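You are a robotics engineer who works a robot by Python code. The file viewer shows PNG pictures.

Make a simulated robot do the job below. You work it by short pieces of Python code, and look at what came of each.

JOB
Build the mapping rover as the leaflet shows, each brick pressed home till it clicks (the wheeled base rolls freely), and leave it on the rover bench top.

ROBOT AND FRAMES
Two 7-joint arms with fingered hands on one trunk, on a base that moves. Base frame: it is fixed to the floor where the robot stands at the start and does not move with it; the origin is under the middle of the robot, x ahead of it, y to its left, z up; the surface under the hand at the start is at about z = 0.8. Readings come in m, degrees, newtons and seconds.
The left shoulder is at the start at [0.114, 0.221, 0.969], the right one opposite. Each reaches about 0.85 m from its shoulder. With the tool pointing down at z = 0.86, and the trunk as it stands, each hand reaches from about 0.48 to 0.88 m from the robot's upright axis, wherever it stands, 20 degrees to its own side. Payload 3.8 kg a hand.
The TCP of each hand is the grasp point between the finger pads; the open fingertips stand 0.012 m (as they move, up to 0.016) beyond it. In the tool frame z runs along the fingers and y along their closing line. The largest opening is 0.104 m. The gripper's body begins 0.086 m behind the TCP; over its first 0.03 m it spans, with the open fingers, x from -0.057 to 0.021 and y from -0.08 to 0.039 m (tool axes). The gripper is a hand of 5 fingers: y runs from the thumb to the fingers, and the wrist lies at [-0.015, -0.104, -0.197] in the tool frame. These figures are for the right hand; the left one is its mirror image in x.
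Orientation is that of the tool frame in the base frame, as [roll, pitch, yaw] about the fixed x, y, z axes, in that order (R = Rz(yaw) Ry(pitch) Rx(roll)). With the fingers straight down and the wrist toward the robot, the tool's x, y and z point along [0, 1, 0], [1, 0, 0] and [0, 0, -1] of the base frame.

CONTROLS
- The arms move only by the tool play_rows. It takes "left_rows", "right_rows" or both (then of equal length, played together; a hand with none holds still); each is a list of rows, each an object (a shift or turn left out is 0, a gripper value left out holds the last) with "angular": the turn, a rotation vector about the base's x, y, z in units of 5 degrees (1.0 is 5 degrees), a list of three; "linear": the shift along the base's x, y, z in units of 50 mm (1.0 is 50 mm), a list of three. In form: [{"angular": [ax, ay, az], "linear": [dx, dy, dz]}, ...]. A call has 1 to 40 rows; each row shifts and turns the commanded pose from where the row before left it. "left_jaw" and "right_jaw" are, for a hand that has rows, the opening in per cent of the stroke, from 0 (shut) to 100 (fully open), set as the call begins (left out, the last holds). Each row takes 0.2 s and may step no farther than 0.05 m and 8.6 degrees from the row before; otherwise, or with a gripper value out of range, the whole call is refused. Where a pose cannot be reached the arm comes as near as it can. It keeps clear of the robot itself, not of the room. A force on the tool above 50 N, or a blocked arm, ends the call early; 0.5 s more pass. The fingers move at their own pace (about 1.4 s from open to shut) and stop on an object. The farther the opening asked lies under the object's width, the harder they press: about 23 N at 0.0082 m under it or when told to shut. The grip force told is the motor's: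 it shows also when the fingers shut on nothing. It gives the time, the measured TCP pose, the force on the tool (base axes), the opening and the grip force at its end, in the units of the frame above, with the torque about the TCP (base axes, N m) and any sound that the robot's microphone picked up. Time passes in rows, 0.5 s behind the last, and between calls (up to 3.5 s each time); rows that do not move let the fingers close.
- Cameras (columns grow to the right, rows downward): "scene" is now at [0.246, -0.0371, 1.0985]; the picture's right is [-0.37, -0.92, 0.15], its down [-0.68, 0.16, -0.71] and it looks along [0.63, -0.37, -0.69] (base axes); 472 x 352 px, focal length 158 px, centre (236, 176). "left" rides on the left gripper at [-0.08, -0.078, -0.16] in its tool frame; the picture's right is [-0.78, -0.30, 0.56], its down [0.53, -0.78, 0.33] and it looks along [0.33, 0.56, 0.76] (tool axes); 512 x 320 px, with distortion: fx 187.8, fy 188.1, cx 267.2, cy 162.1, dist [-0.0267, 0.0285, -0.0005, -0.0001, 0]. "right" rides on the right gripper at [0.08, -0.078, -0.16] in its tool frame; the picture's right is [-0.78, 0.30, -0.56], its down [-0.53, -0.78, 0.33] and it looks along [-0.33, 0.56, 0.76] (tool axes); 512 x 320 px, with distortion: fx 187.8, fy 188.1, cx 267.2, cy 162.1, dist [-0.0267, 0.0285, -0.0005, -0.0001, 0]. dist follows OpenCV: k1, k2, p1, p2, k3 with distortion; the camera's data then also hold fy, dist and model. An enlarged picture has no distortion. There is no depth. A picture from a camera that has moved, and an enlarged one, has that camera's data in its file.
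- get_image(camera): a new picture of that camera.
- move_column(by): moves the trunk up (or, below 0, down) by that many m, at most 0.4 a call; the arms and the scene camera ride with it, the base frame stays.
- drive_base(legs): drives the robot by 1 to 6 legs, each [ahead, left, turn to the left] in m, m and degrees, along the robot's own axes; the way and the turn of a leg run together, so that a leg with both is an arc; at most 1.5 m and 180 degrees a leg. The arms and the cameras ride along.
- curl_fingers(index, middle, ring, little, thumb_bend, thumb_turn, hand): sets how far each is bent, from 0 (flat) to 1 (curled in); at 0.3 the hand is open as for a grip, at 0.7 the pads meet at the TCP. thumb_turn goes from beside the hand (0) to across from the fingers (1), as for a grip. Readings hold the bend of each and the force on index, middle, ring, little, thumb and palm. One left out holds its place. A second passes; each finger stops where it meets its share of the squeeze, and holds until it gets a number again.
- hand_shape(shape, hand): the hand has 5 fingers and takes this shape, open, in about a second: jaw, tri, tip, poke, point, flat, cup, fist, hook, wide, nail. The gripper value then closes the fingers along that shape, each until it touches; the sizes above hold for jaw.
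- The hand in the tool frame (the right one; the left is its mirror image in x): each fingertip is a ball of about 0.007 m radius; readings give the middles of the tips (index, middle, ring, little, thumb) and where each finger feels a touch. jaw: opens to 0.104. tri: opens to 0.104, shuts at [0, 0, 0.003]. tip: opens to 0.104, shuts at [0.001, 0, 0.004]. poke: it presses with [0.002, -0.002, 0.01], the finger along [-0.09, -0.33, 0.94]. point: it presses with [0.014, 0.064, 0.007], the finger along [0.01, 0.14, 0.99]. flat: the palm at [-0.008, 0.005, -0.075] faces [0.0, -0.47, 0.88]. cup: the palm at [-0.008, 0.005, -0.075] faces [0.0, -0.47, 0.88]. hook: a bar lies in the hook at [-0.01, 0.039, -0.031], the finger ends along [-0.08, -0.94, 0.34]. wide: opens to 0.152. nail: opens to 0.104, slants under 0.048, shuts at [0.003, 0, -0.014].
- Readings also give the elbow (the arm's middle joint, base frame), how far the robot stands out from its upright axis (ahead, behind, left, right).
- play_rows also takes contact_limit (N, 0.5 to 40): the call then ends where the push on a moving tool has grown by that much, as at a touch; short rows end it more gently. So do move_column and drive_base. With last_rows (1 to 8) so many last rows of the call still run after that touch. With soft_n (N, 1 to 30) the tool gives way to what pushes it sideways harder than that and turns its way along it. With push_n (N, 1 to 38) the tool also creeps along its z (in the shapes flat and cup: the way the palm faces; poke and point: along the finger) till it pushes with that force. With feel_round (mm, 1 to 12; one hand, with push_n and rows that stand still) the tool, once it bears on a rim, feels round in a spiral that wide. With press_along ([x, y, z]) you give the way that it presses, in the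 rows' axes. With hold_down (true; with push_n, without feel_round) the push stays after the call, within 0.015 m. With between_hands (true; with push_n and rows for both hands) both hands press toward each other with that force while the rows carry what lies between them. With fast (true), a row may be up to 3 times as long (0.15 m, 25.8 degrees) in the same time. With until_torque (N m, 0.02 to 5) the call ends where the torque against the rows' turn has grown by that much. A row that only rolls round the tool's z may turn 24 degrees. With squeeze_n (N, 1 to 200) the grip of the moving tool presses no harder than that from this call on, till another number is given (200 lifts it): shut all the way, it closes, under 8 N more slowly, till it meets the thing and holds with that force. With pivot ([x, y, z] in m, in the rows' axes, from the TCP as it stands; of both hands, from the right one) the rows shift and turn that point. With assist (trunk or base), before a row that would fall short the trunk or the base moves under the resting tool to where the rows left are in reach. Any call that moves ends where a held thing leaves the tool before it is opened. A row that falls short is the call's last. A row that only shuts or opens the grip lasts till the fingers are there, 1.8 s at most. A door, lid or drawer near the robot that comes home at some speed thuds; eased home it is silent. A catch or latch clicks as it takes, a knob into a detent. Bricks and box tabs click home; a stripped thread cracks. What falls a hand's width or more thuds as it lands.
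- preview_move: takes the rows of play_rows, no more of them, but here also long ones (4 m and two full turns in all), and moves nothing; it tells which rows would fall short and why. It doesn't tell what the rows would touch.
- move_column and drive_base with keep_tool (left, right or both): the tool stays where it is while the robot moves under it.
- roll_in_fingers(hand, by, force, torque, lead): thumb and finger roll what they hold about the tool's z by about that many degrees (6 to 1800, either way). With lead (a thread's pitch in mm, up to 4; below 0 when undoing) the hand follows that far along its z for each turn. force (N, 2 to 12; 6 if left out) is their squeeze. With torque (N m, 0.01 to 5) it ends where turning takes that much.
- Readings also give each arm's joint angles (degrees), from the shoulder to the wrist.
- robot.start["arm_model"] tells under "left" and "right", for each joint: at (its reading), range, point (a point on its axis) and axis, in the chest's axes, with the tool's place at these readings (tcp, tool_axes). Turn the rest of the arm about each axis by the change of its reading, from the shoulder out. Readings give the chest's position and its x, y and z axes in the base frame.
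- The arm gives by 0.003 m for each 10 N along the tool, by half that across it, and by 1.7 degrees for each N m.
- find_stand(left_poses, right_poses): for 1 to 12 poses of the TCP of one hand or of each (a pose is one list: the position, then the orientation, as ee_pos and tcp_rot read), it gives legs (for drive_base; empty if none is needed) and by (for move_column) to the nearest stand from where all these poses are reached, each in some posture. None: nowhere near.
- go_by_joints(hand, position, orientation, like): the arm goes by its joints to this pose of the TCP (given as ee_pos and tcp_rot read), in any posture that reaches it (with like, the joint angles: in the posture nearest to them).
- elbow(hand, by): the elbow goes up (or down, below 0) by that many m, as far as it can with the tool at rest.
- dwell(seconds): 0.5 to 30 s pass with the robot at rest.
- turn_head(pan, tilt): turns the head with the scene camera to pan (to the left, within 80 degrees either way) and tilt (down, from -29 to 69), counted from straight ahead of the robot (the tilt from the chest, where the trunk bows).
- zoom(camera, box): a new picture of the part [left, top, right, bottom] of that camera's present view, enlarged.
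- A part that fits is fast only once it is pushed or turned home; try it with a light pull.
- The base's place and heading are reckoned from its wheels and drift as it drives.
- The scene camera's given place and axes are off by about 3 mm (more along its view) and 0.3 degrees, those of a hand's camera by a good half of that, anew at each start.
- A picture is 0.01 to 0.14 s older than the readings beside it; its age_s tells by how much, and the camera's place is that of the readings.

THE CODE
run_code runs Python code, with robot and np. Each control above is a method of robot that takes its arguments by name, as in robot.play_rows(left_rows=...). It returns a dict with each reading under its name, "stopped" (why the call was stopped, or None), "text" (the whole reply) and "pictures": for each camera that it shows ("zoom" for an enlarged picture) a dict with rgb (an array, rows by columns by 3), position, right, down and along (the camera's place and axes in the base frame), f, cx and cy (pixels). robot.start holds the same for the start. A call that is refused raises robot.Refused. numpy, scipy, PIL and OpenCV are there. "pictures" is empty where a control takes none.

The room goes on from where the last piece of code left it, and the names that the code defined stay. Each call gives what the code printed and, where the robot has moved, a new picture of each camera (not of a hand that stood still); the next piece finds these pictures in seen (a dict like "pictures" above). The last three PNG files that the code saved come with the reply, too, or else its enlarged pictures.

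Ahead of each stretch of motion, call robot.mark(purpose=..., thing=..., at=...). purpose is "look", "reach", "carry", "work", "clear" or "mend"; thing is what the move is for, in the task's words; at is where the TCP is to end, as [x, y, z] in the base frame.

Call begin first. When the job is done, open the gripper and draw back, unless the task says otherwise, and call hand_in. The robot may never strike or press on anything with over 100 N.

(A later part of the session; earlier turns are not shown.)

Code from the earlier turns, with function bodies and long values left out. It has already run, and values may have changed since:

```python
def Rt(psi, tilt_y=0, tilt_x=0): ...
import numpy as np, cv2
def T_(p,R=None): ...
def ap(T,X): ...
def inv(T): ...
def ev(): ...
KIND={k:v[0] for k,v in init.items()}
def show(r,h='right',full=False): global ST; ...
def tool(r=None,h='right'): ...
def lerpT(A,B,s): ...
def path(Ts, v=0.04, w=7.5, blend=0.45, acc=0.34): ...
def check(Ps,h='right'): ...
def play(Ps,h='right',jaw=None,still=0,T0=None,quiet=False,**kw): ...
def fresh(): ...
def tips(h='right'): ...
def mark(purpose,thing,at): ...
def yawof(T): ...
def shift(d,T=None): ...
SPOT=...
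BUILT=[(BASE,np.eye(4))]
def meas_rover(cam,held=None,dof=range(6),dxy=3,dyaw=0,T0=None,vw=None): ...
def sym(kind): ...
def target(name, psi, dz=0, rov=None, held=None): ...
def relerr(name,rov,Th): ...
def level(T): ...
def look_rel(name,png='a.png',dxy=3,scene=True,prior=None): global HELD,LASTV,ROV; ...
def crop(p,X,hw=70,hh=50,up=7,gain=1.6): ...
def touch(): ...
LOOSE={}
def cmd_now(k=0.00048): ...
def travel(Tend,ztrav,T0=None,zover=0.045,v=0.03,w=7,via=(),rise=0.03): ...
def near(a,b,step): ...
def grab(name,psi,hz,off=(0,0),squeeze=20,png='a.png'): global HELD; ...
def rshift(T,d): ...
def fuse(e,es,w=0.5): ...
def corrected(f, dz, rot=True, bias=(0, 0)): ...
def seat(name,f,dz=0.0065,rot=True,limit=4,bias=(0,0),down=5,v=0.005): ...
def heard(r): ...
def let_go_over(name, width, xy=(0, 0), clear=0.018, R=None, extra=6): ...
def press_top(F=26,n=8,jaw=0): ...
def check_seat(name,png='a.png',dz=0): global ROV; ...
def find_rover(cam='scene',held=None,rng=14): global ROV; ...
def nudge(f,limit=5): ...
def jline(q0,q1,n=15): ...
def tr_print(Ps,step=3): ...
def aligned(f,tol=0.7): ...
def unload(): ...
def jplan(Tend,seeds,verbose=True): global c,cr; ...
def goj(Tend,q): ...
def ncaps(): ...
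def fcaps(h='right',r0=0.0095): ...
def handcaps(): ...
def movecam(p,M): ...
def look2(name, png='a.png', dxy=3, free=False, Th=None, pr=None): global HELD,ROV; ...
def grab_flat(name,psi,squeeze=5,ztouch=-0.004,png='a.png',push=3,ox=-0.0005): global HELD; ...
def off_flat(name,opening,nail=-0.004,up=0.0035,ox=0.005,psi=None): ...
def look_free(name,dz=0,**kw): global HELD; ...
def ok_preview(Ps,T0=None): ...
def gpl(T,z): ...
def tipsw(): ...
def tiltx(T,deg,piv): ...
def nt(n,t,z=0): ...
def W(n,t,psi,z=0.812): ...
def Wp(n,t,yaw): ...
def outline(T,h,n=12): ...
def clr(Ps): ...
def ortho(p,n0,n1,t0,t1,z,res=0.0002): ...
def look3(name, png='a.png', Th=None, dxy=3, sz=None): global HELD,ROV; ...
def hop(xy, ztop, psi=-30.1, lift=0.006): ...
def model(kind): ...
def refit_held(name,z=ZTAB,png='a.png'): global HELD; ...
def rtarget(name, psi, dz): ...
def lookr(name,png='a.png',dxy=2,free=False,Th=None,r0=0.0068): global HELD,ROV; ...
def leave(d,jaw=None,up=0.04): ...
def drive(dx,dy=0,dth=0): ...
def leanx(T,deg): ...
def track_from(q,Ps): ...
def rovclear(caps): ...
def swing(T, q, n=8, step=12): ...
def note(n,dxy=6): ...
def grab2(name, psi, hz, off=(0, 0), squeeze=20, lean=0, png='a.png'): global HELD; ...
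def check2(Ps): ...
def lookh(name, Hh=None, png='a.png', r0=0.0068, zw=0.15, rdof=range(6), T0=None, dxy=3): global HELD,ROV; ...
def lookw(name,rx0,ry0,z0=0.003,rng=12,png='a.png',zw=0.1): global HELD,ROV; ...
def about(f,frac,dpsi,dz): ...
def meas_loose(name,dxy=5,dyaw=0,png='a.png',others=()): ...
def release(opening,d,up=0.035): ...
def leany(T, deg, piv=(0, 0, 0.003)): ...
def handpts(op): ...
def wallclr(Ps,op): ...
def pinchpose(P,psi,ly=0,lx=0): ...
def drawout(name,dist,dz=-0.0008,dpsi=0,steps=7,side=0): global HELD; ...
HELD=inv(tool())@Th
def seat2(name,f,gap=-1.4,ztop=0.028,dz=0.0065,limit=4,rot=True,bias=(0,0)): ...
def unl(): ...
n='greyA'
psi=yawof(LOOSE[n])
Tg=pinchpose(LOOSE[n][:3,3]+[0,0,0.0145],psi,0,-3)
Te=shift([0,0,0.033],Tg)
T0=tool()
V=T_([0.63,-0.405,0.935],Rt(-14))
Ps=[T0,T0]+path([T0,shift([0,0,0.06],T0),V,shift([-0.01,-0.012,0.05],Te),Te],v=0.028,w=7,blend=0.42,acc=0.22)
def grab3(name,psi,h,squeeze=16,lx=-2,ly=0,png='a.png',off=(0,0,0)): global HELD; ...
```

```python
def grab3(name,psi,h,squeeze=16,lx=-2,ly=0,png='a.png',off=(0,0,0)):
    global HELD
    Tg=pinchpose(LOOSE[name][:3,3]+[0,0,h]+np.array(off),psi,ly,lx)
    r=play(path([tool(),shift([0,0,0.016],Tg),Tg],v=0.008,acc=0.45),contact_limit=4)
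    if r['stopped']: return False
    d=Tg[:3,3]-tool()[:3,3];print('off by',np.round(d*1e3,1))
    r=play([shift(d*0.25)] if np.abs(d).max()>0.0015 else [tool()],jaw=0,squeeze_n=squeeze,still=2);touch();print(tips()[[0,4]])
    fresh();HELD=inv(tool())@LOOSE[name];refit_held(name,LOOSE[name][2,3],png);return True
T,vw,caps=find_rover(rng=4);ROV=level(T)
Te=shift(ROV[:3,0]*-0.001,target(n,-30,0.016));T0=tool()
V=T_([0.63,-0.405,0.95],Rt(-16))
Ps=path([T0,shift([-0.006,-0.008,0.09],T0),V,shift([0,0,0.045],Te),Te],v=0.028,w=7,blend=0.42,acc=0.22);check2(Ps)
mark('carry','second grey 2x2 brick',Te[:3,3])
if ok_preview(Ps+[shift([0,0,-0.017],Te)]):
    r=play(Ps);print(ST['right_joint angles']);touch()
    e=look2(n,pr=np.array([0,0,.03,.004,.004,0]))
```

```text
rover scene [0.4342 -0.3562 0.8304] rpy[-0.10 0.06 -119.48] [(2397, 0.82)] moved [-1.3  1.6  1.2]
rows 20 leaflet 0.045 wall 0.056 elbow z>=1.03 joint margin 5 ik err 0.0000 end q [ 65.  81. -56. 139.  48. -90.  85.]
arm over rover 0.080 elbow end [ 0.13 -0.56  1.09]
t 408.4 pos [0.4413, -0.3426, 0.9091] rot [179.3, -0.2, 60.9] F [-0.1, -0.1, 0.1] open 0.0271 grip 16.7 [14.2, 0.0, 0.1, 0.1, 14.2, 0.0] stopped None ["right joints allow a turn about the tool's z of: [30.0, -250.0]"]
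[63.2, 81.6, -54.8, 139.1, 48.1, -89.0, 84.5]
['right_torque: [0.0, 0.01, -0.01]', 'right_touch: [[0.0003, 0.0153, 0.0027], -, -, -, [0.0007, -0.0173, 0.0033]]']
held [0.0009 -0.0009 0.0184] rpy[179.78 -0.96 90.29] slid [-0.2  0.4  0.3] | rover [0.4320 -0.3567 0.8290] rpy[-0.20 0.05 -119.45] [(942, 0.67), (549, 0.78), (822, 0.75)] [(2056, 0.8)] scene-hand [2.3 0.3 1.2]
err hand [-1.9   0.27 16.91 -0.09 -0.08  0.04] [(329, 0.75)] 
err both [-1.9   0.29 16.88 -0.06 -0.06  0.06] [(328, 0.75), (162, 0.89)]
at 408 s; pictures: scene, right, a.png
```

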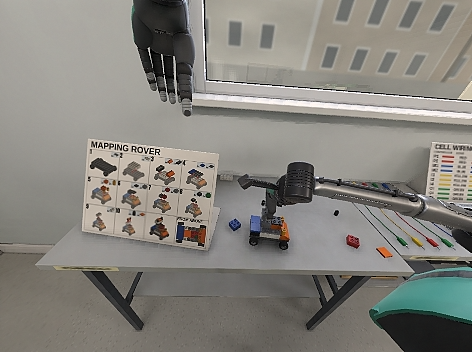

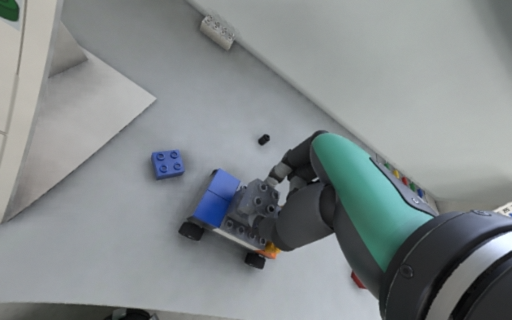

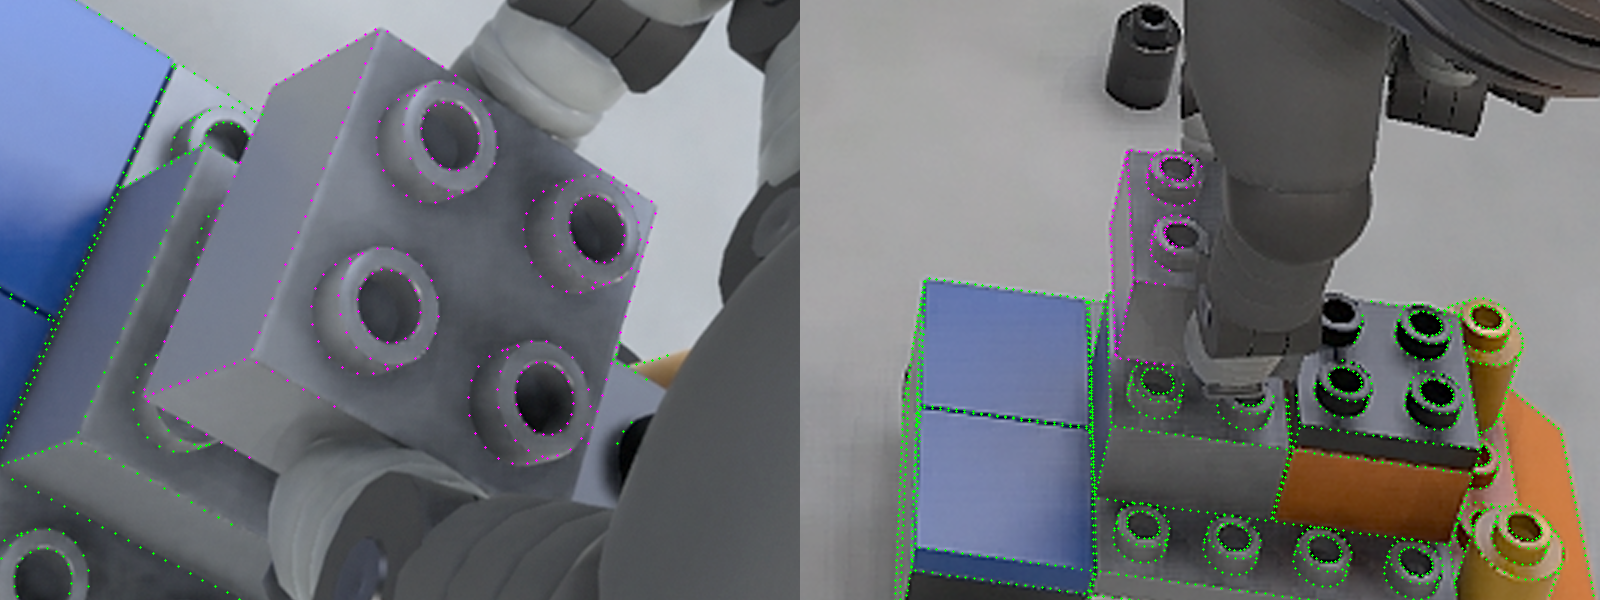

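```python
r=seat2(n,e,gap=-1.0,ztop=0.013,dz=0.005,bias=(-0.25,0))
e=look2(n,pr=np.array([0,0,.03,.004,.004,0]))
def pressin(name,sq=24,F=16,still=7):
    r=play([],still=still,jaw=0,squeeze_n=sq,push_n=F,press_along=[0,0,-1]);touch();print('CLICK' if heard(r) else 'no click');return heard(r)
if aligned(e):
    mark('work','second grey 2x2 brick (press it home)',tool()[:3,3]-[0,0,0.003])
    pressin(n);e=look2(n,pr=np.array([0,0,.01,.004,.004,0]))
```

```text
t 410.8 pos [0.4413, -0.3438, 0.8964] rot [179.3, -0.3, 60.9] F [1.0, 0.7, 1.5] open 0.027 grip 16.1 [14.6, 0.0, 0.1, 0.0, 14.2, 0.0] stopped stopped in row 9 (right hand): the force on the tool changed by as much as was asked; the commanded pose now lies on the row's line, as far along as the tool got ["right joints allow a turn about the tool's z of: [30.0, -250.0]", "stopped in row 9 (right hand): the force on the tool changed by as much as was asked; the commanded pose now lies on the row's line, as far along as the tool got"]
['right_torque: [-0.03, 0.0, -0.02]', 'right_touch: [[0.0001, 0.0151, 0.0025], -, -, -, [-0.0009, -0.0169, 0.0026]]']
held [0.0012 -0.0009 0.0179] rpy[-179.79 -0.94 90.43] slid [ 0.3 -0.  -0.5] | rover [0.4332 -0.3559 0.8309] rpy[-0.33 0.02 -119.48] [(942, 0.68), (480, 0.78), (780, 0.75)] [(1937, 0.81)] scene-hand [ 1.  -0.  -0.3]
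err hand [ 0.36  0.31  2.51  0.18  0.48 -0.05] [(331, 0.76)] 
err both [ 0.23  0.15  2.77  0.09  0.5  -0.05] [(330, 0.77), (171, 0.87)]
t 412.4 pos [0.4412, -0.3434, 0.8903] rot [178.5, -0.5, 60.7] F [0.0, 1.0, 15.9] open 0.0252 grip 22.6 [23.4, 0.0, 0.1, 0.0, 24.3, 0.0] stopped None ["right joints allow a turn about the tool's z of: [80.0, -250.0]", 'heard: click']
['right_mean force: [-0.39, 0.19, 11.0]', 'right_torque: [-0.01, 0.02, 0.01]', 'right_touch: [[-0.0003, 0.0147, 0.0031], -, -, -, [0.0002, -0.0171, 0.0019]]']
CLICK
held [0.0011 -0.0010 0.0165] rpy[179.33 -1.63 90.48] slid [-0.  -0.1 -1.4] | rover [0.4332 -0.3558 0.8292] rpy[-0.24 -0.06 -119.62] [(929, 0.67), (498, 0.79), (759, 0.73)] [(1917, 0.8)] scene-hand [1.7 0.6 1. ]
err hand [ 0.26  0.25 -0.44  0.25 -0.21 -0.16] [(296, 0.75)] 
err both [ 0.07  0.03 -0.15  0.1  -0.1  -0.16] [(321, 0.7), (168, 0.76)]
at 412 s; pictures: scene, right, a.png
```

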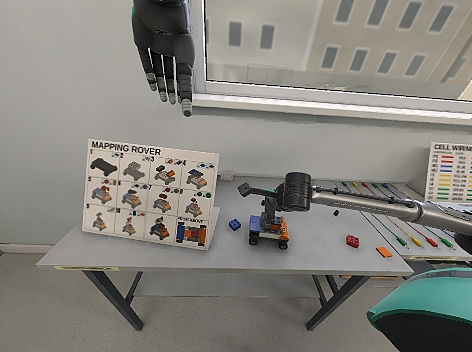

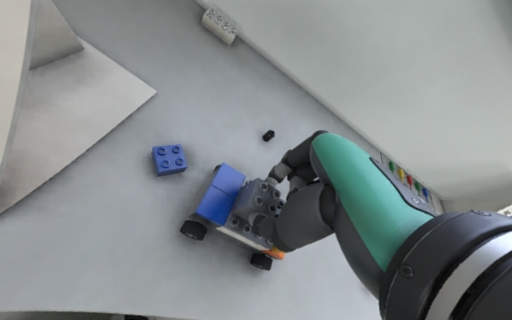

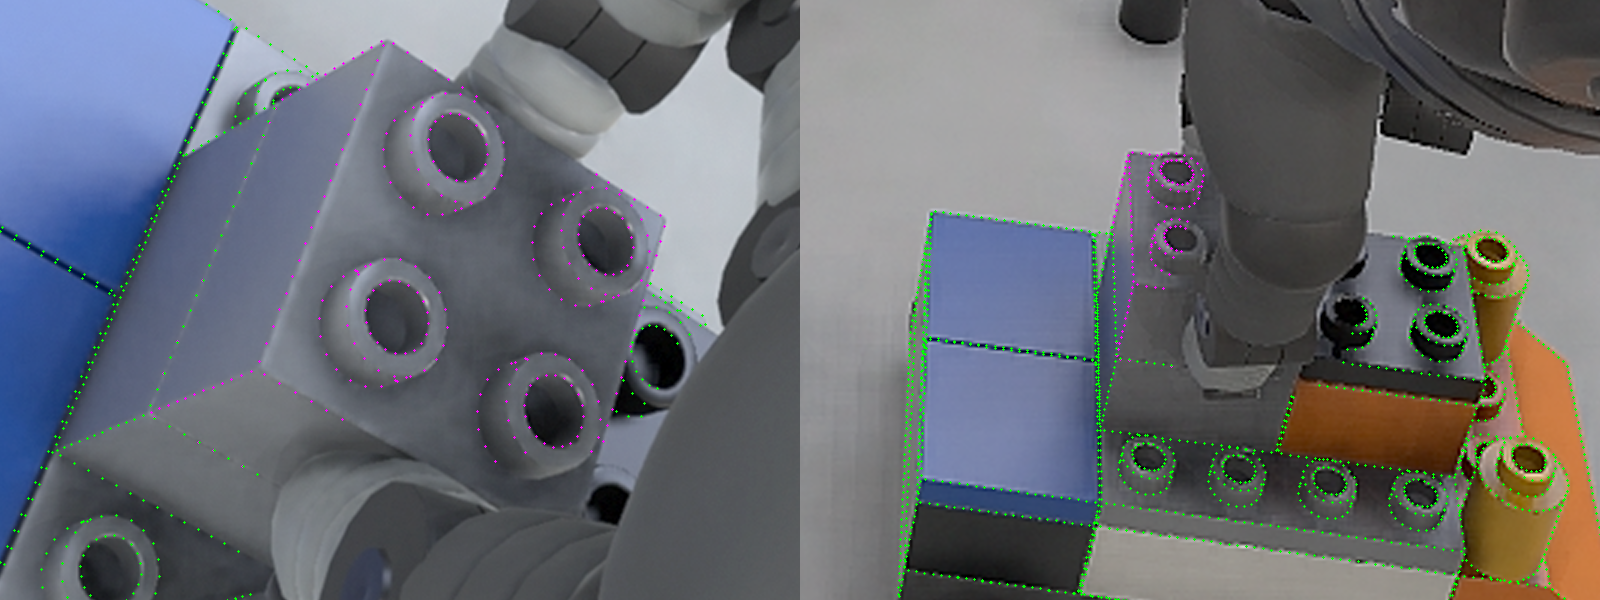

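```python
BUILT.append((KIND[n],SPOT[n]))
mark('clear','second grey 2x2 brick',tool()[:3,3]+[0,0,0.06])
unl()
n='red';psi=near(-50,-50,1);psi=yawof(LOOSE[n])-90;Tg=pinchpose(LOOSE[n][:3,3]+[0,0,0.014],psi,0,2);Te=shift([0,0,0.033],Tg);T0=tool()
V=lerpT(T0,Te,0.55);V[2,3]=0.955;V[0,3]+=0.02
Ps=[T0,T0]+path([T0,shift([0,0,0.07],T0),V,shift([0,0,0.05],Te),Te],v=0.028,w=7,blend=0.42,acc=0.22);check2(Ps+[Tg])
mark('reach','red 2x2 brick',Tg[:3,3])
if ok_preview(Ps+[Tg]):
    r=play(Ps,jaw=43/104*100);print(tips()[[0,4]],ST['right_joint angles'])
    T=meas_loose(n,dxy=7,dyaw=2.5);T,vw,caps=find_rover(rng=4);ROV=level(T)
    for lx in(0,2,4):
        Tp=pinchpose(ap(ROV,SPOT[n][:3,3]+[0,0,0.014]),yawof(ROV)+90,0,lx);Pq=travel(Tp,0.95,zover=0.06);print(lx);check(Pq)
```

```text
t 413.2 pos [0.4401, -0.3435, 0.8919] rot [178.8, -0.5, 60.9] F [-0.7, 0.2, 4.1] open 0.0248 grip 23.3 [21.9, 0.0, 0.1, 0.0, 22.4, 0.1] stopped None ["right joints allow a turn about the tool's z of: [30.0, -250.0]"]
rows 22 leaflet 0.123 wall 0.343 elbow z>=1.09 joint margin 4 ik err 0.0000 end q [ 66. 123. -89. 125.  47. -44.  82.]
arm over rover 0.150 elbow end [-0.04 -0.54  1.19]
t 418.8 pos [0.3053, -0.6244, 0.8472] rot [-177.8, 0.0, 37.7] F [0.1, 0.2, 0.0] open 0.043 grip 0.1 [0.0, 0.1, 0.0, 0.1, 0.0, 0.0] stopped None ["right joints allow a turn about the tool's z of: [120.0, -20.0]"]
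[[ 0.      0.0284  0.0036]
 [ 0.0003 -0.0297  0.0028]] [66.1, 126.7, -83.7, 126.4, 54.4, -45.5, 76.7]
free z [0.3009 -0.6235 0.7967] rpy[0.00 0.00 37.83] [(321, 0.89)]
fit [0.3010 -0.6232 0.7972] rpy[0.00 0.00 37.82] [(319, 0.8)] moved [-4.  -1.8 -0.8] in tool [-0.0027 -0.0016 0.0501] rpy[177.80 -0.00 -0.12]
rover scene [0.4341 -0.3565 0.8304] rpy[-0.12 0.05 -119.48] [(2448, 0.79)] moved [0.3 1.1 1.2]
0
rows 17 leaflet 0.142 wall 0.347 elbow z>=1.12 joint margin 3 ik err 0.0000 end q [ 54.  91. -49. 140.  50. -81.  84.]
2
rows 17 leaflet 0.139 wall 0.344 elbow z>=1.12 joint margin 4 ik err 0.0000 end q [ 54.  90. -48. 139.  52. -81.  82.]
4
rows 17 leaflet 0.137 wall 0.341 elbow z>=1.11 joint margin 5 ik err 0.0000 end q [ 54.  90. -47. 138.  55. -82.  81.]
at 419 s; pictures: scene, right, a.png
```

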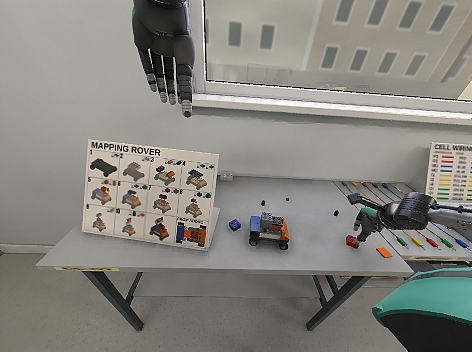

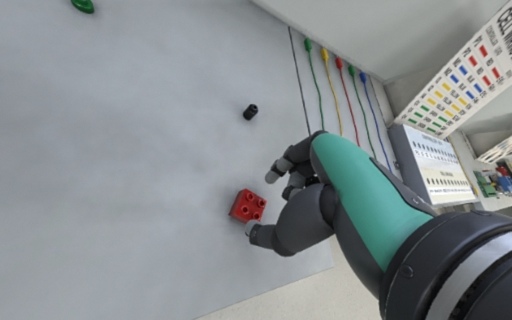

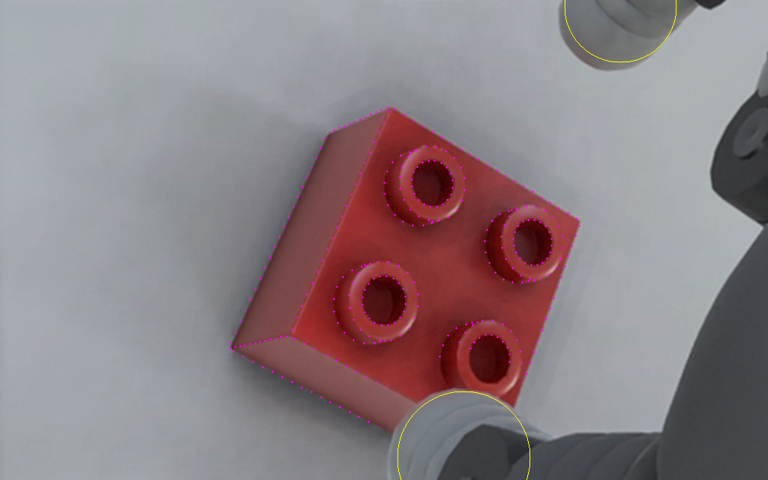

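```python
note('blk2');note('green')
ok=grab3(n,yawof(LOOSE[n])-90,0.014,lx=1,png='b.png')
if ok:
    Te=shift(ROV[:3,0]*0.0015,target(n,-30,0.022));T0=tool()
    V=lerpT(T0,Te,0.5);V[2,3]=0.965;V[0,3]+=0.02
    Ps=path([T0,shift([0,0,0.1],T0),V,shift([0,0,0.04],Te),Te],v=0.028,w=7,blend=0.42,acc=0.22);check2(Ps)
    mark('carry','red 2x2 brick',Te[:3,3])
    if ok_preview(Ps+[shift([0,0,-0.023],Te)]):
        r=play(Ps);print(ST['right_joint angles']);touch()
        e=look2(n,pr=np.array([0,0,.03,.004,.004,0]))
```

```text
blk2 [0.4169 -0.6872 0.7980] rpy[0.00 0.00 0.00] [(135, 0.64)]
green [0.5627 -0.5515 0.7980] rpy[0.00 0.00 0.00] [(80, 0.56)]
t 420.7 pos [0.3017, -0.6231, 0.8145] rot [-178.9, 0.2, 37.7] F [-0.4, 0.6, -0.3] open 0.043 grip 0.1 [0.0, 0.1, 0.0, 0.0, 0.0, 0.0] stopped None ["right joints allow a turn about the tool's z of: [120.0, -30.0]"]
off by [-0.7 -1.5  0.4]
t 422.2 pos [0.3018, -0.6231, 0.8147] rot [-178.9, 0.2, 37.7] F [-0.3, 0.2, 1.2] open 0.0258 grip 16.0 [14.9, 0.0, 0.0, 0.0, 15.0, 0.0] stopped None ["right joints allow a turn about the tool's z of: [120.0, -30.0]"]
['right_mean force: [0.03, -0.09, 0.07]', 'right_torque: [0.0, 0.0, 0.01]', 'right_touch: [[0.0016, 0.0155, 0.0036], -, -, -, [-0.0001, -0.0172, 0.003]]']
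[[ 0.0022  0.0192  0.0047]
 [-0.0003 -0.023   0.0025]]
in tool [0.0007 -0.0009 0.0175] rpy[179.78 0.63 -3.31] [(330, 0.83)]
rows 19 leaflet 0.143 wall 0.344 elbow z>=1.11 joint margin 4 ik err 0.0000 end q [ 56.  89. -46. 140.  53. -88.  84.]
arm over rover 0.178 elbow end [ 0.1  -0.56  1.11]
t 426.4 pos [0.4248, -0.3735, 0.922] rot [-179.7, 0.6, 57.0] F [-1.0, -0.1, 0.2] open 0.0261 grip 15.9 [14.5, 0.0, 0.1, 0.0, 14.6, 0.0] stopped None ["right joints allow a turn about the tool's z of: [30.0, -250.0]"]
[56.6, 88.6, -45.5, 140.3, 53.6, -88.2, 84.3]
['right_torque: [0.03, -0.04, 0.0]', 'right_touch: [[0.0021, 0.0148, 0.0038], -, -, -, [0.0034, -0.0171, 0.0027]]']
held [0.0028 -0.0008 0.0176] rpy[179.59 1.99 2.59] slid [2.1 0.2 0. ] | rover [0.4314 -0.3577 0.8291] rpy[-0.30 -0.25 -119.73] [(1504, 0.65), (1202, 0.65), (1491, 0.69)] [(2269, 0.76)] scene-hand [2.8 1.1 1.1]
err hand [-1.26  1.2  23.72  0.63  1.67 -5.81] [(316, 0.83)] 
err both [-1.42  1.01 24.02  0.5   1.63 -5.87] [(316, 0.86), (154, 0.92)]
at 426 s; pictures: scene, right, b.png, a.png
```

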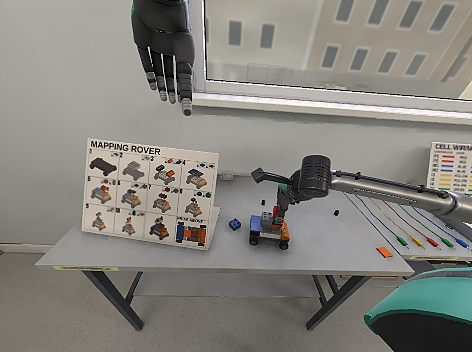

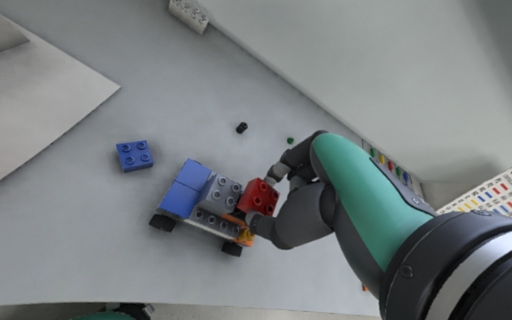

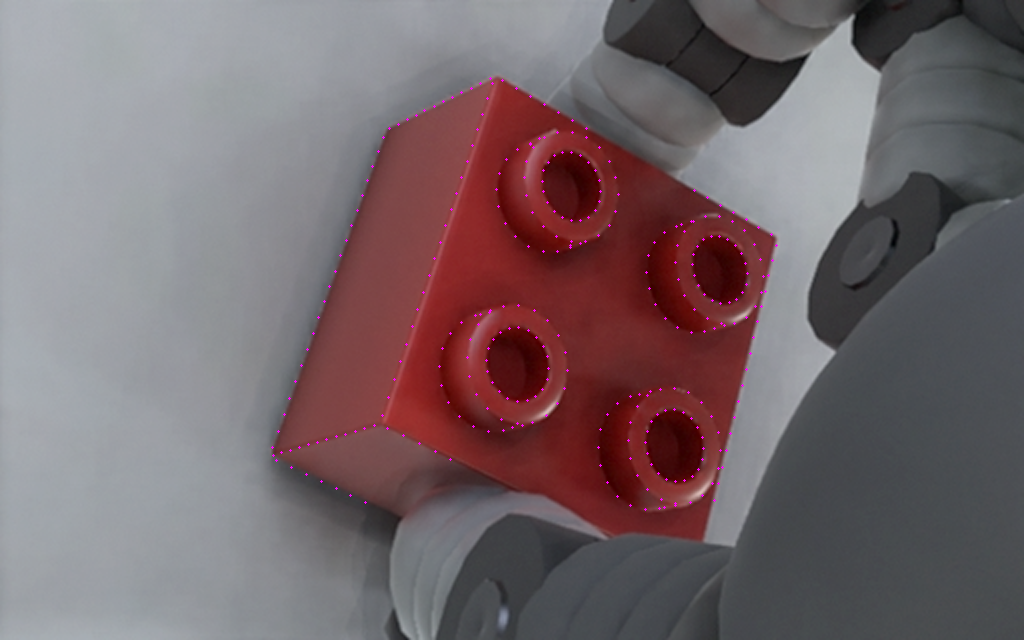

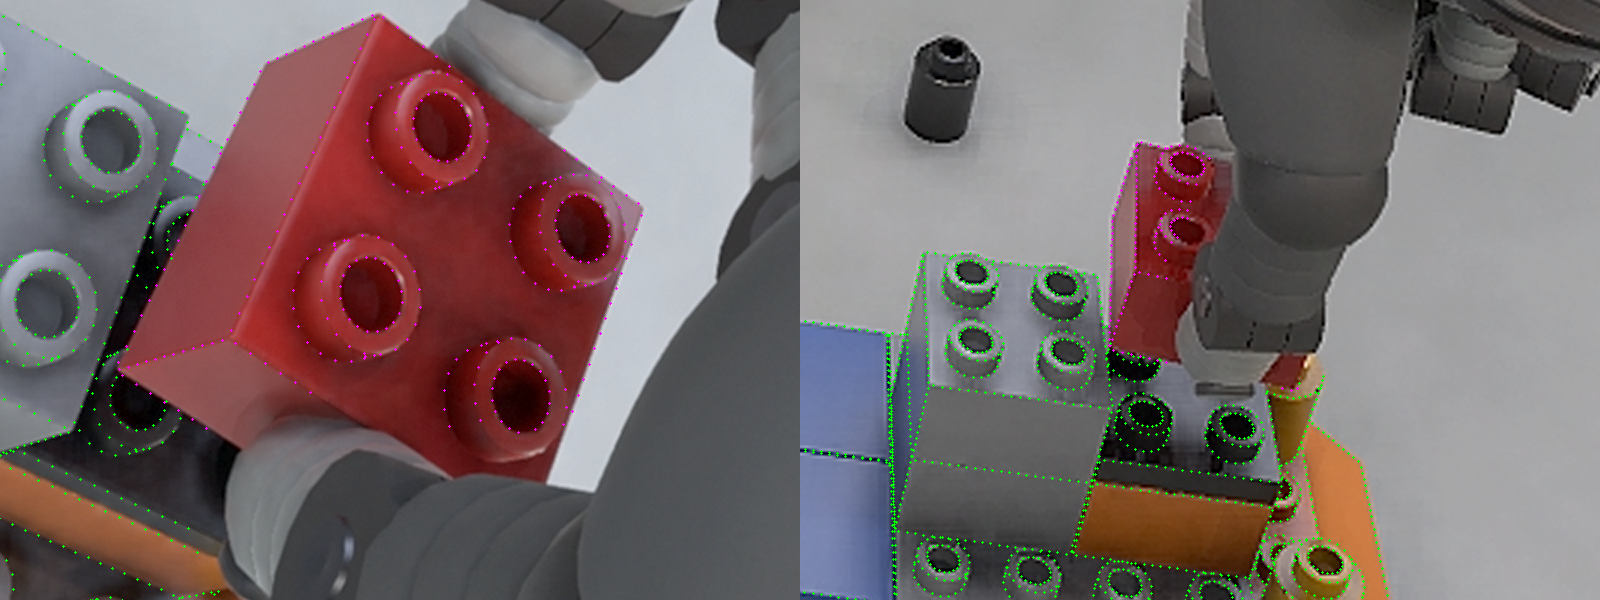

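```python
r=seat2(n,e,gap=1.3,ztop=0.018,dz=0.006,bias=(0.2,0))
e=look2(n,pr=np.array([0,0,.03,.004,.004,0]))
if aligned(e) and abs(e[5])<1.5:
    mark('work','red 2x2 brick (press it home)',tool()[:3,3]-[0,0,0.003])
    pressin(n);e=look2(n,pr=np.array([0,0,.01,.004,.004,0]))
```

```text
t 428.9 pos [0.4241, -0.373, 0.9025] rot [-179.5, 2.2, 63.1] F [-0.6, 0.1, 1.7] open 0.0254 grip 16.4 [15.4, 0.1, 0.1, 0.1, 15.4, 0.1] stopped stopped in row 10 (right hand): the force on the tool changed by as much as was asked; the commanded pose now lies on the row's line, as far along as the tool got ["right joints allow a turn about the tool's z of: [30.0, -240.0]", "stopped in row 10 (right hand): the force on the tool changed by as much as was asked; the commanded pose now lies on the row's line, as far along as the tool got"]
['right_torque: [-0.03, 0.02, -0.02]', 'right_touch: [[0.0003, 0.0144, 0.0039], -, -, -, [0.0017, -0.0172, 0.0025]]']
held [0.0015 -0.0005 0.0174] rpy[179.35 3.18 2.89] slid [-1.3  0.2 -0.1] | rover [0.4319 -0.3562 0.8299] rpy[-0.35 0.08 -119.42] [(1395, 0.67), (982, 0.73), (1346, 0.7)] [(2053, 0.76)] scene-hand [ 2.6 -0.1  0.2]
err hand [ 1.82  0.6   3.62  0.73  0.79 -0.35] [(298, 0.84)] 
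err both [ 1.58  0.37  3.97  0.61  0.87 -0.39] [(299, 0.82), (155, 0.86)]
at 429 s; pictures: scene, right, a.png
```

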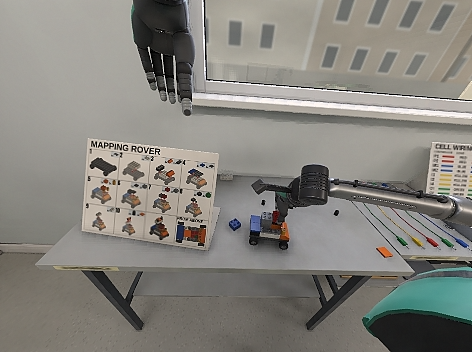

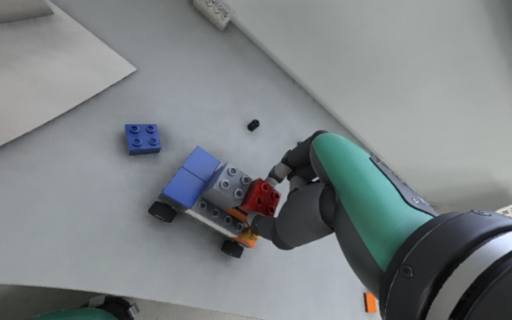

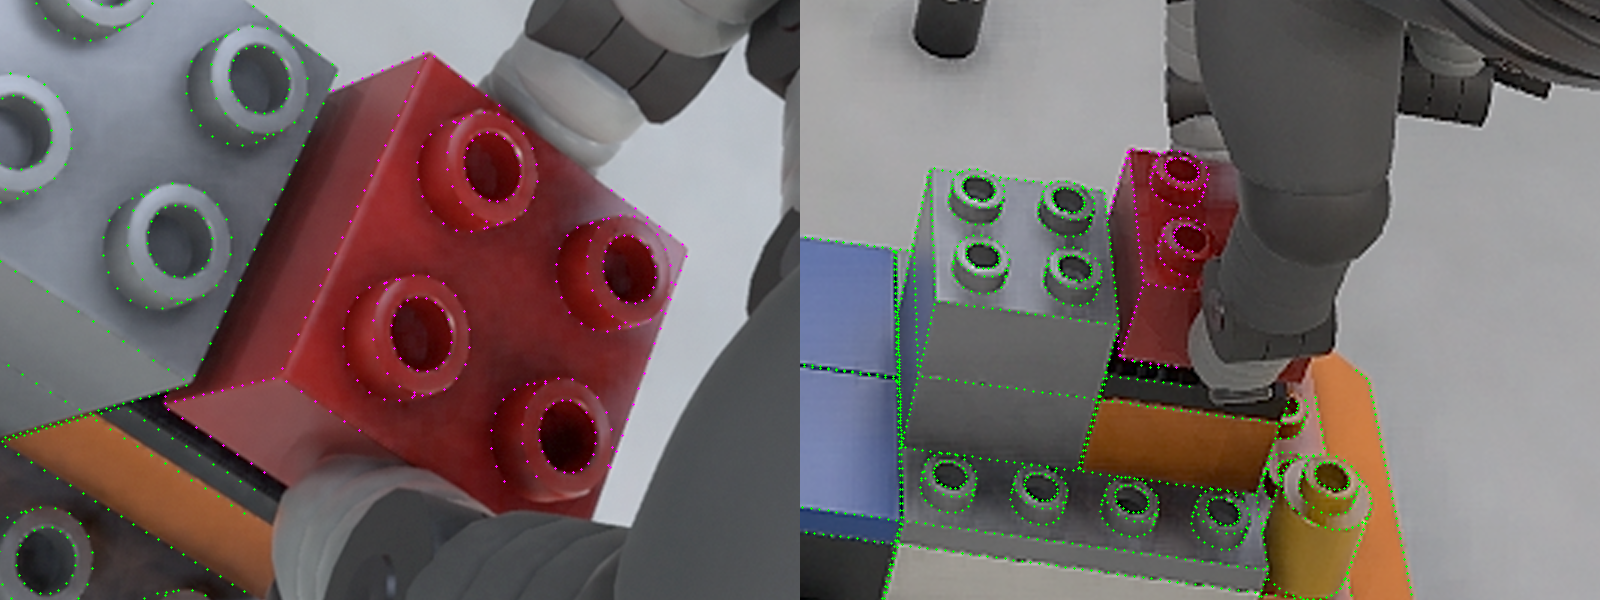

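```python
def reseat(f,bias=(0,0),limit=4,up=0.0014):
    A=shift([0,0,up]);H=corrected(f,f[2]*1e-3+up,bias=bias)
    r=play([A,H,H]+[shift([0,0,-0.0012*i],H) for i in(1,2,3,4)],contact_limit=limit);touch();return r
r=reseat(e,bias=(-0.15,0))
e=look2(n,pr=np.array([0,0,.03,.004,.004,0]))
if aligned(e) and abs(e[5])<1.5:
    mark('work','red 2x2 brick (press it home)',tool()[:3,3]-[0,0,0.003])
    pressin(n);e=look2(n,pr=np.array([0,0,.01,.004,.004,0]))
```

```text
t 431.0 pos [0.4253, -0.3705, 0.9004] rot [-178.8, 2.8, 63.5] F [-0.2, -0.3, 1.3] open 0.0253 grip 16.5 [15.9, 0.0, 0.0, 0.0, 16.0, 0.0] stopped stopped in row 7 (right hand): the force on the tool changed by as much as was asked; the commanded pose now lies on the row's line, as far along as the tool got ["right joints allow a turn about the tool's z of: [30.0, -240.0]", "stopped in row 7 (right hand): the force on the tool changed by as much as was asked; the commanded pose now lies on the row's line, as far along as the tool got"]
['right_torque: [0.02, 0.01, 0.0]', 'right_touch: [[-0.0002, 0.0151, 0.0038], -, -, -, [-0.0001, -0.0175, 0.0023]]']
held [0.0011 -0.0007 0.0170] rpy[179.15 3.55 0.88] slid [-0.4 -0.2 -0.5] | rover [0.4330 -0.3536 0.8283] rpy[-0.22 0.02 -119.51] [(1411, 0.72), (974, 0.73), (1338, 0.73)] [(2047, 0.79)] scene-hand [ 2.3 -0.9  1.9]
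err hand [2.65 0.64 3.43 0.06 0.54 2.1 ] [(287, 0.86)] 
err both [ 2.28  0.3   3.98 -0.1   0.7   2.06] [(288, 0.84), (166, 0.86)]
at 431 s; pictures: scene, a.png
```

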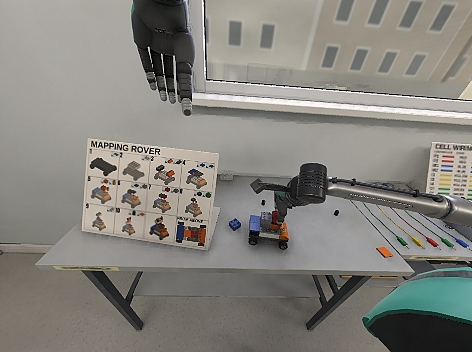

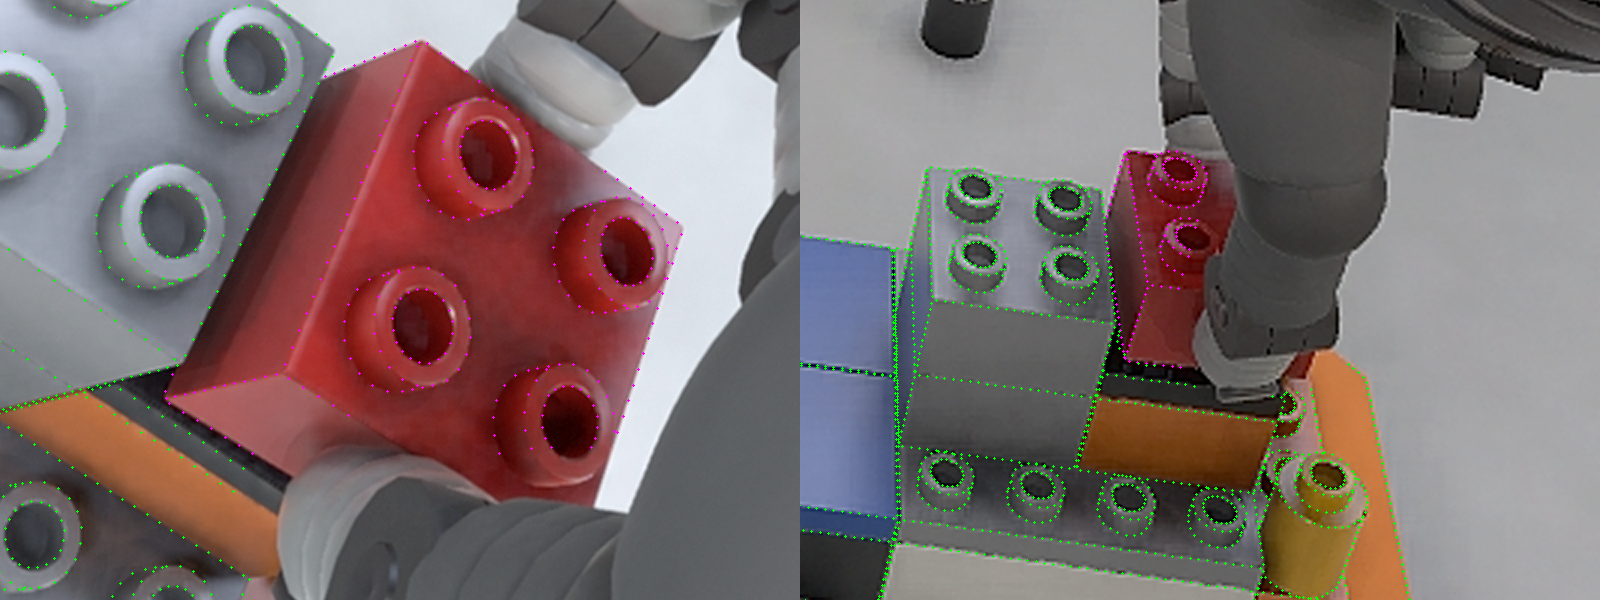

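```python
A=shift([0,0,0.0035]);f=e.copy();f[0]=2.4;H=corrected(f,0.0072,bias=(0.3,0))
r=play([shift([0,0,0.002]),A,A,H]);touch()
e=look2(n,pr=np.array([0,0,.03,.004,.004,0]))
```

```text
t 432.2 pos [0.4261, -0.3705, 0.9034] rot [-178.8, 3.8, 61.2] F [0.3, 0.5, 0.1] open 0.0252 grip 16.5 [15.8, 0.1, 0.0, 0.1, 15.8, 0.1] stopped None ["right joints allow a turn about the tool's z of: [30.0, -240.0]"]
['right_torque: [-0.02, -0.03, 0.0]', 'right_touch: [[0.0001, 0.0155, 0.0041], -, -, -, [0.0003, -0.0162, 0.0025]]']
held [0.0004 -0.0005 0.0176] rpy[179.37 0.88 0.75] slid [-0.7  0.2  0.6] | rover [0.4331 -0.3559 0.8288] rpy[-0.19 0.08 -119.44] [(1408, 0.65), (1048, 0.75), (1399, 0.73)] [(2091, 0.77)] scene-hand [2.1 0.6 1.1]
err hand [ 1.16  0.21  5.46 -0.2  -3.13 -0.12] [(294, 0.87)] 
err both [ 0.86 -0.04  5.87 -0.33 -3.02 -0.15] [(295, 0.82), (132, 0.89)]
at 432 s; pictures: scene, a.png
```

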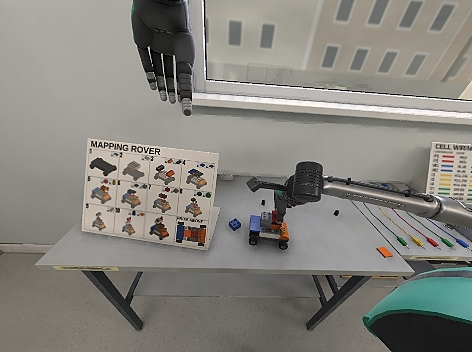

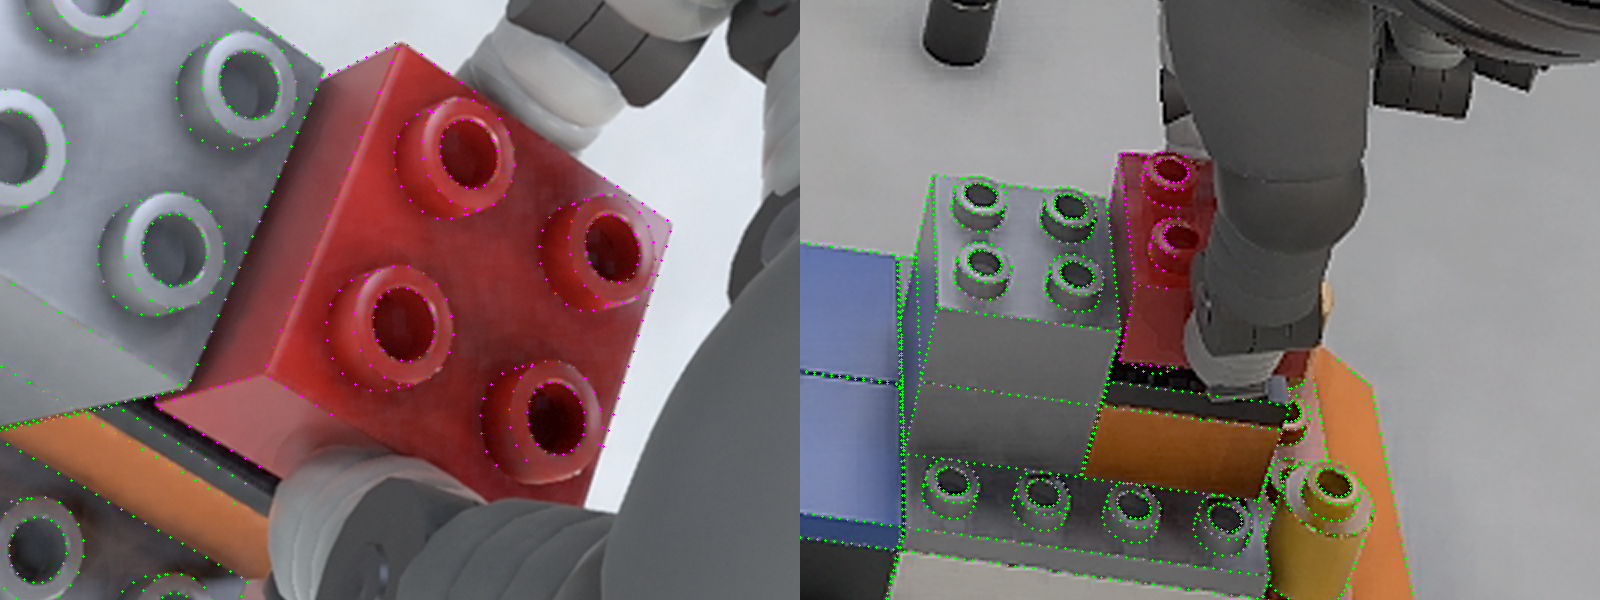

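```python
H=corrected(e,0.0062,rot=[1,0.85,1],bias=(-0.1,0))
r=play([lerpT(tool(),H,0.5),H,H]+[shift([0,0,-0.0012*i],H) for i in range(1,6)],contact_limit=4);touch()
e=look2(n,pr=np.array([0,0,.03,.004,.004,0]))
if aligned(e) and abs(e[5])<1.5:
    mark('work','red 2x2 brick (press it home)',tool()[:3,3]-[0,0,0.003])
    pressin(n);e=look2(n,pr=np.array([0,0,.01,.004,.004,0]))
```

```text
t 434.4 pos [0.4257, -0.3701, 0.9017] rot [-179.1, 1.4, 61.2] F [-0.5, 1.5, 1.4] open 0.0253 grip 16.1 [16.3, 0.0, 0.0, 0.0, 16.1, 0.1] stopped stopped in row 8 (right hand): the force on the tool changed by as much as was asked; the commanded pose now lies on the row's line, as far along as the tool got ["right joints allow a turn about the tool's z of: [30.0, -240.0]", "stopped in row 8 (right hand): the force on the tool changed by as much as was asked; the commanded pose now lies on the row's line, as far along as the tool got"]
['right_torque: [-0.01, -0.02, -0.03]', 'right_touch: [[0.0, 0.0154, 0.0039], -, -, -, [0.0009, -0.0164, 0.0023]]']
held [0.0002 -0.0006 0.0172] rpy[179.24 2.11 -1.17] slid [-0.2 -0.  -0.4] | rover [0.4335 -0.3550 0.8294] rpy[-0.20 0.03 -119.49] [(1412, 0.69), (993, 0.74), (1341, 0.73)] [(2072, 0.79)] scene-hand [2.1 0.4 0.7]
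err hand [ 1.57 -0.04  3.36  0.14  0.53  1.86] [(297, 0.86)] 
err both [ 1.22 -0.35  3.89  0.01  0.68  1.83] [(296, 0.8), (149, 0.89)]
at 434 s; pictures: scene, a.png
```

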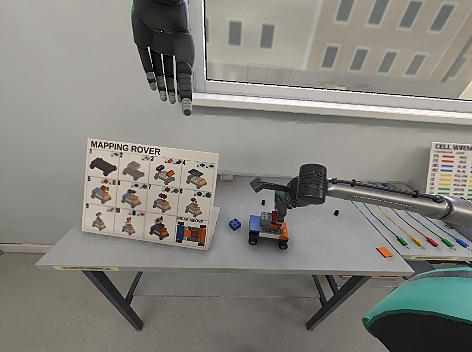

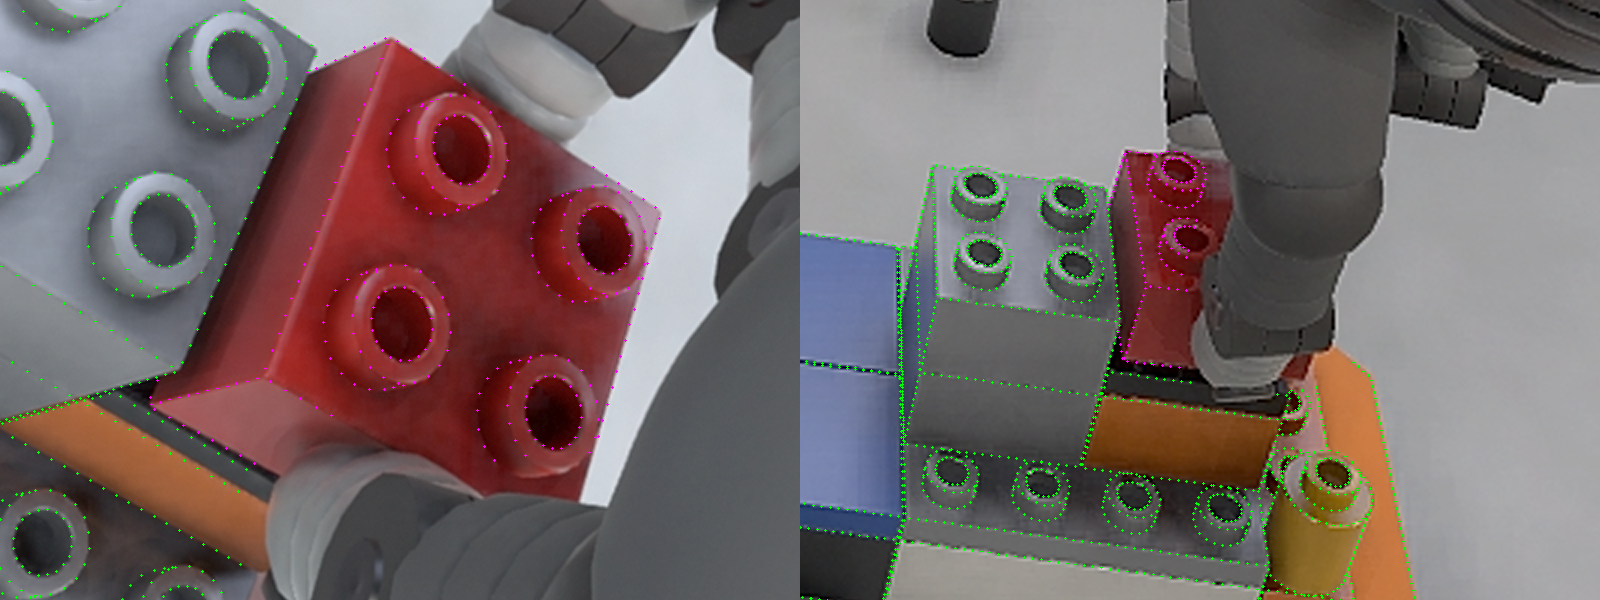

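```python
f=e.copy();f[0]=1.3;f[1]=-0.2;ex=ROV[:3,0]
H=corrected(f,0.007,rot=[1,0,0.8],bias=(0.4,0))
Ps=[shift([0,0,0.002]),shift([0,0,0.003]),H,H]+[shift(-ex*dx*1e-3+[0,0,-dz*1e-3],H) for dx,dz in[(0.5,0.3),(1,0.7),(1.5,1.2),(2,1.8),(2.4,2.5),(2.7,3.3),(2.9,4.2),(3.0,5.2),(3.0,6.3)]]
r=play(Ps,contact_limit=4);touch()
e=look2(n,pr=np.array([0,0,.03,.004,.004,0]))
if aligned(e) and abs(e[5])<2:
    mark('work','red 2x2 brick (press it home)',tool()[:3,3]-[0,0,0.003])
    pressin(n);e=look2(n,pr=np.array([0,0,.01,.004,.004,0]))
```

```text
t 437.7 pos [0.4282, -0.3663, 0.9011] rot [-179.1, 1.3, 60.2] F [0.1, -0.5, 1.9] open 0.0253 grip 16.2 [15.9, 0.0, 0.0, 0.1, 15.6, 0.1] stopped stopped in row 13 (right hand): the force on the tool changed by as much as was asked; the commanded pose now lies on the row's line, as far along as the tool got ["right joints allow a turn about the tool's z of: [30.0, -240.0]", "stopped in row 13 (right hand): the force on the tool changed by as much as was asked; the commanded pose now lies on the row's line, as far along as the tool got"]
['right_torque: [-0.03, 0.01, 0.0]', 'right_touch: [[-0.0003, 0.0156, 0.0031], -, -, -, [-0.0001, -0.017, 0.003]]']
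held [0.0005 -0.0005 0.0172] rpy[179.19 1.62 -0.00] slid [0.3 0.  0. ] | rover [0.4353 -0.3513 0.8297] rpy[-0.22 0.18 -119.50] [(1423, 0.69), (947, 0.74), (1309, 0.73)] [(2068, 0.77)] scene-hand [ 1.9 -0.   0.5]
err hand [ 0.64  0.5   2.53  0.26 -0.03 -0.3 ] [(295, 0.84)] 
err both [ 0.3   0.22  3.02  0.14  0.15 -0.32] [(293, 0.8), (139, 0.86)]
t 439.3 pos [0.4289, -0.3656, 0.8961] rot [-179.7, 1.2, 60.1] F [-0.9, 1.1, 15.0] open 0.0236 grip 23.6 [23.3, 0.0, 0.1, 0.0, 24.4, 0.0] stopped None ["right joints allow a turn about the tool's z of: [30.0, -240.0]", 'heard: click']
['right_mean force: [-0.34, 0.13, 10.81]', 'right_torque: [0.02, 0.05, -0.03]', 'right_touch: [[-0.0004, 0.0145, 0.0038], -, -, -, [-0.0001, -0.0164, 0.0026]]']
CLICK
held [0.0001 -0.0002 0.0162] rpy[179.91 1.34 -0.42] slid [-0.4  0.3 -1.1] | rover [0.4361 -0.3511 0.8291] rpy[-0.24 0.10 -119.45] [(1410, 0.71), (985, 0.75), (1355, 0.74)] [(2033, 0.79)] scene-hand [1.1 0.2 1.2]
err hand [ 0.59  0.52 -0.76  0.11 -0.07 -0.03] [(283, 0.89)] 
err both [ 0.32  0.29 -0.37  0.02  0.04 -0.04] [(289, 0.82), (127, 0.91)]
at 439 s; pictures: scene, right, a.png
```

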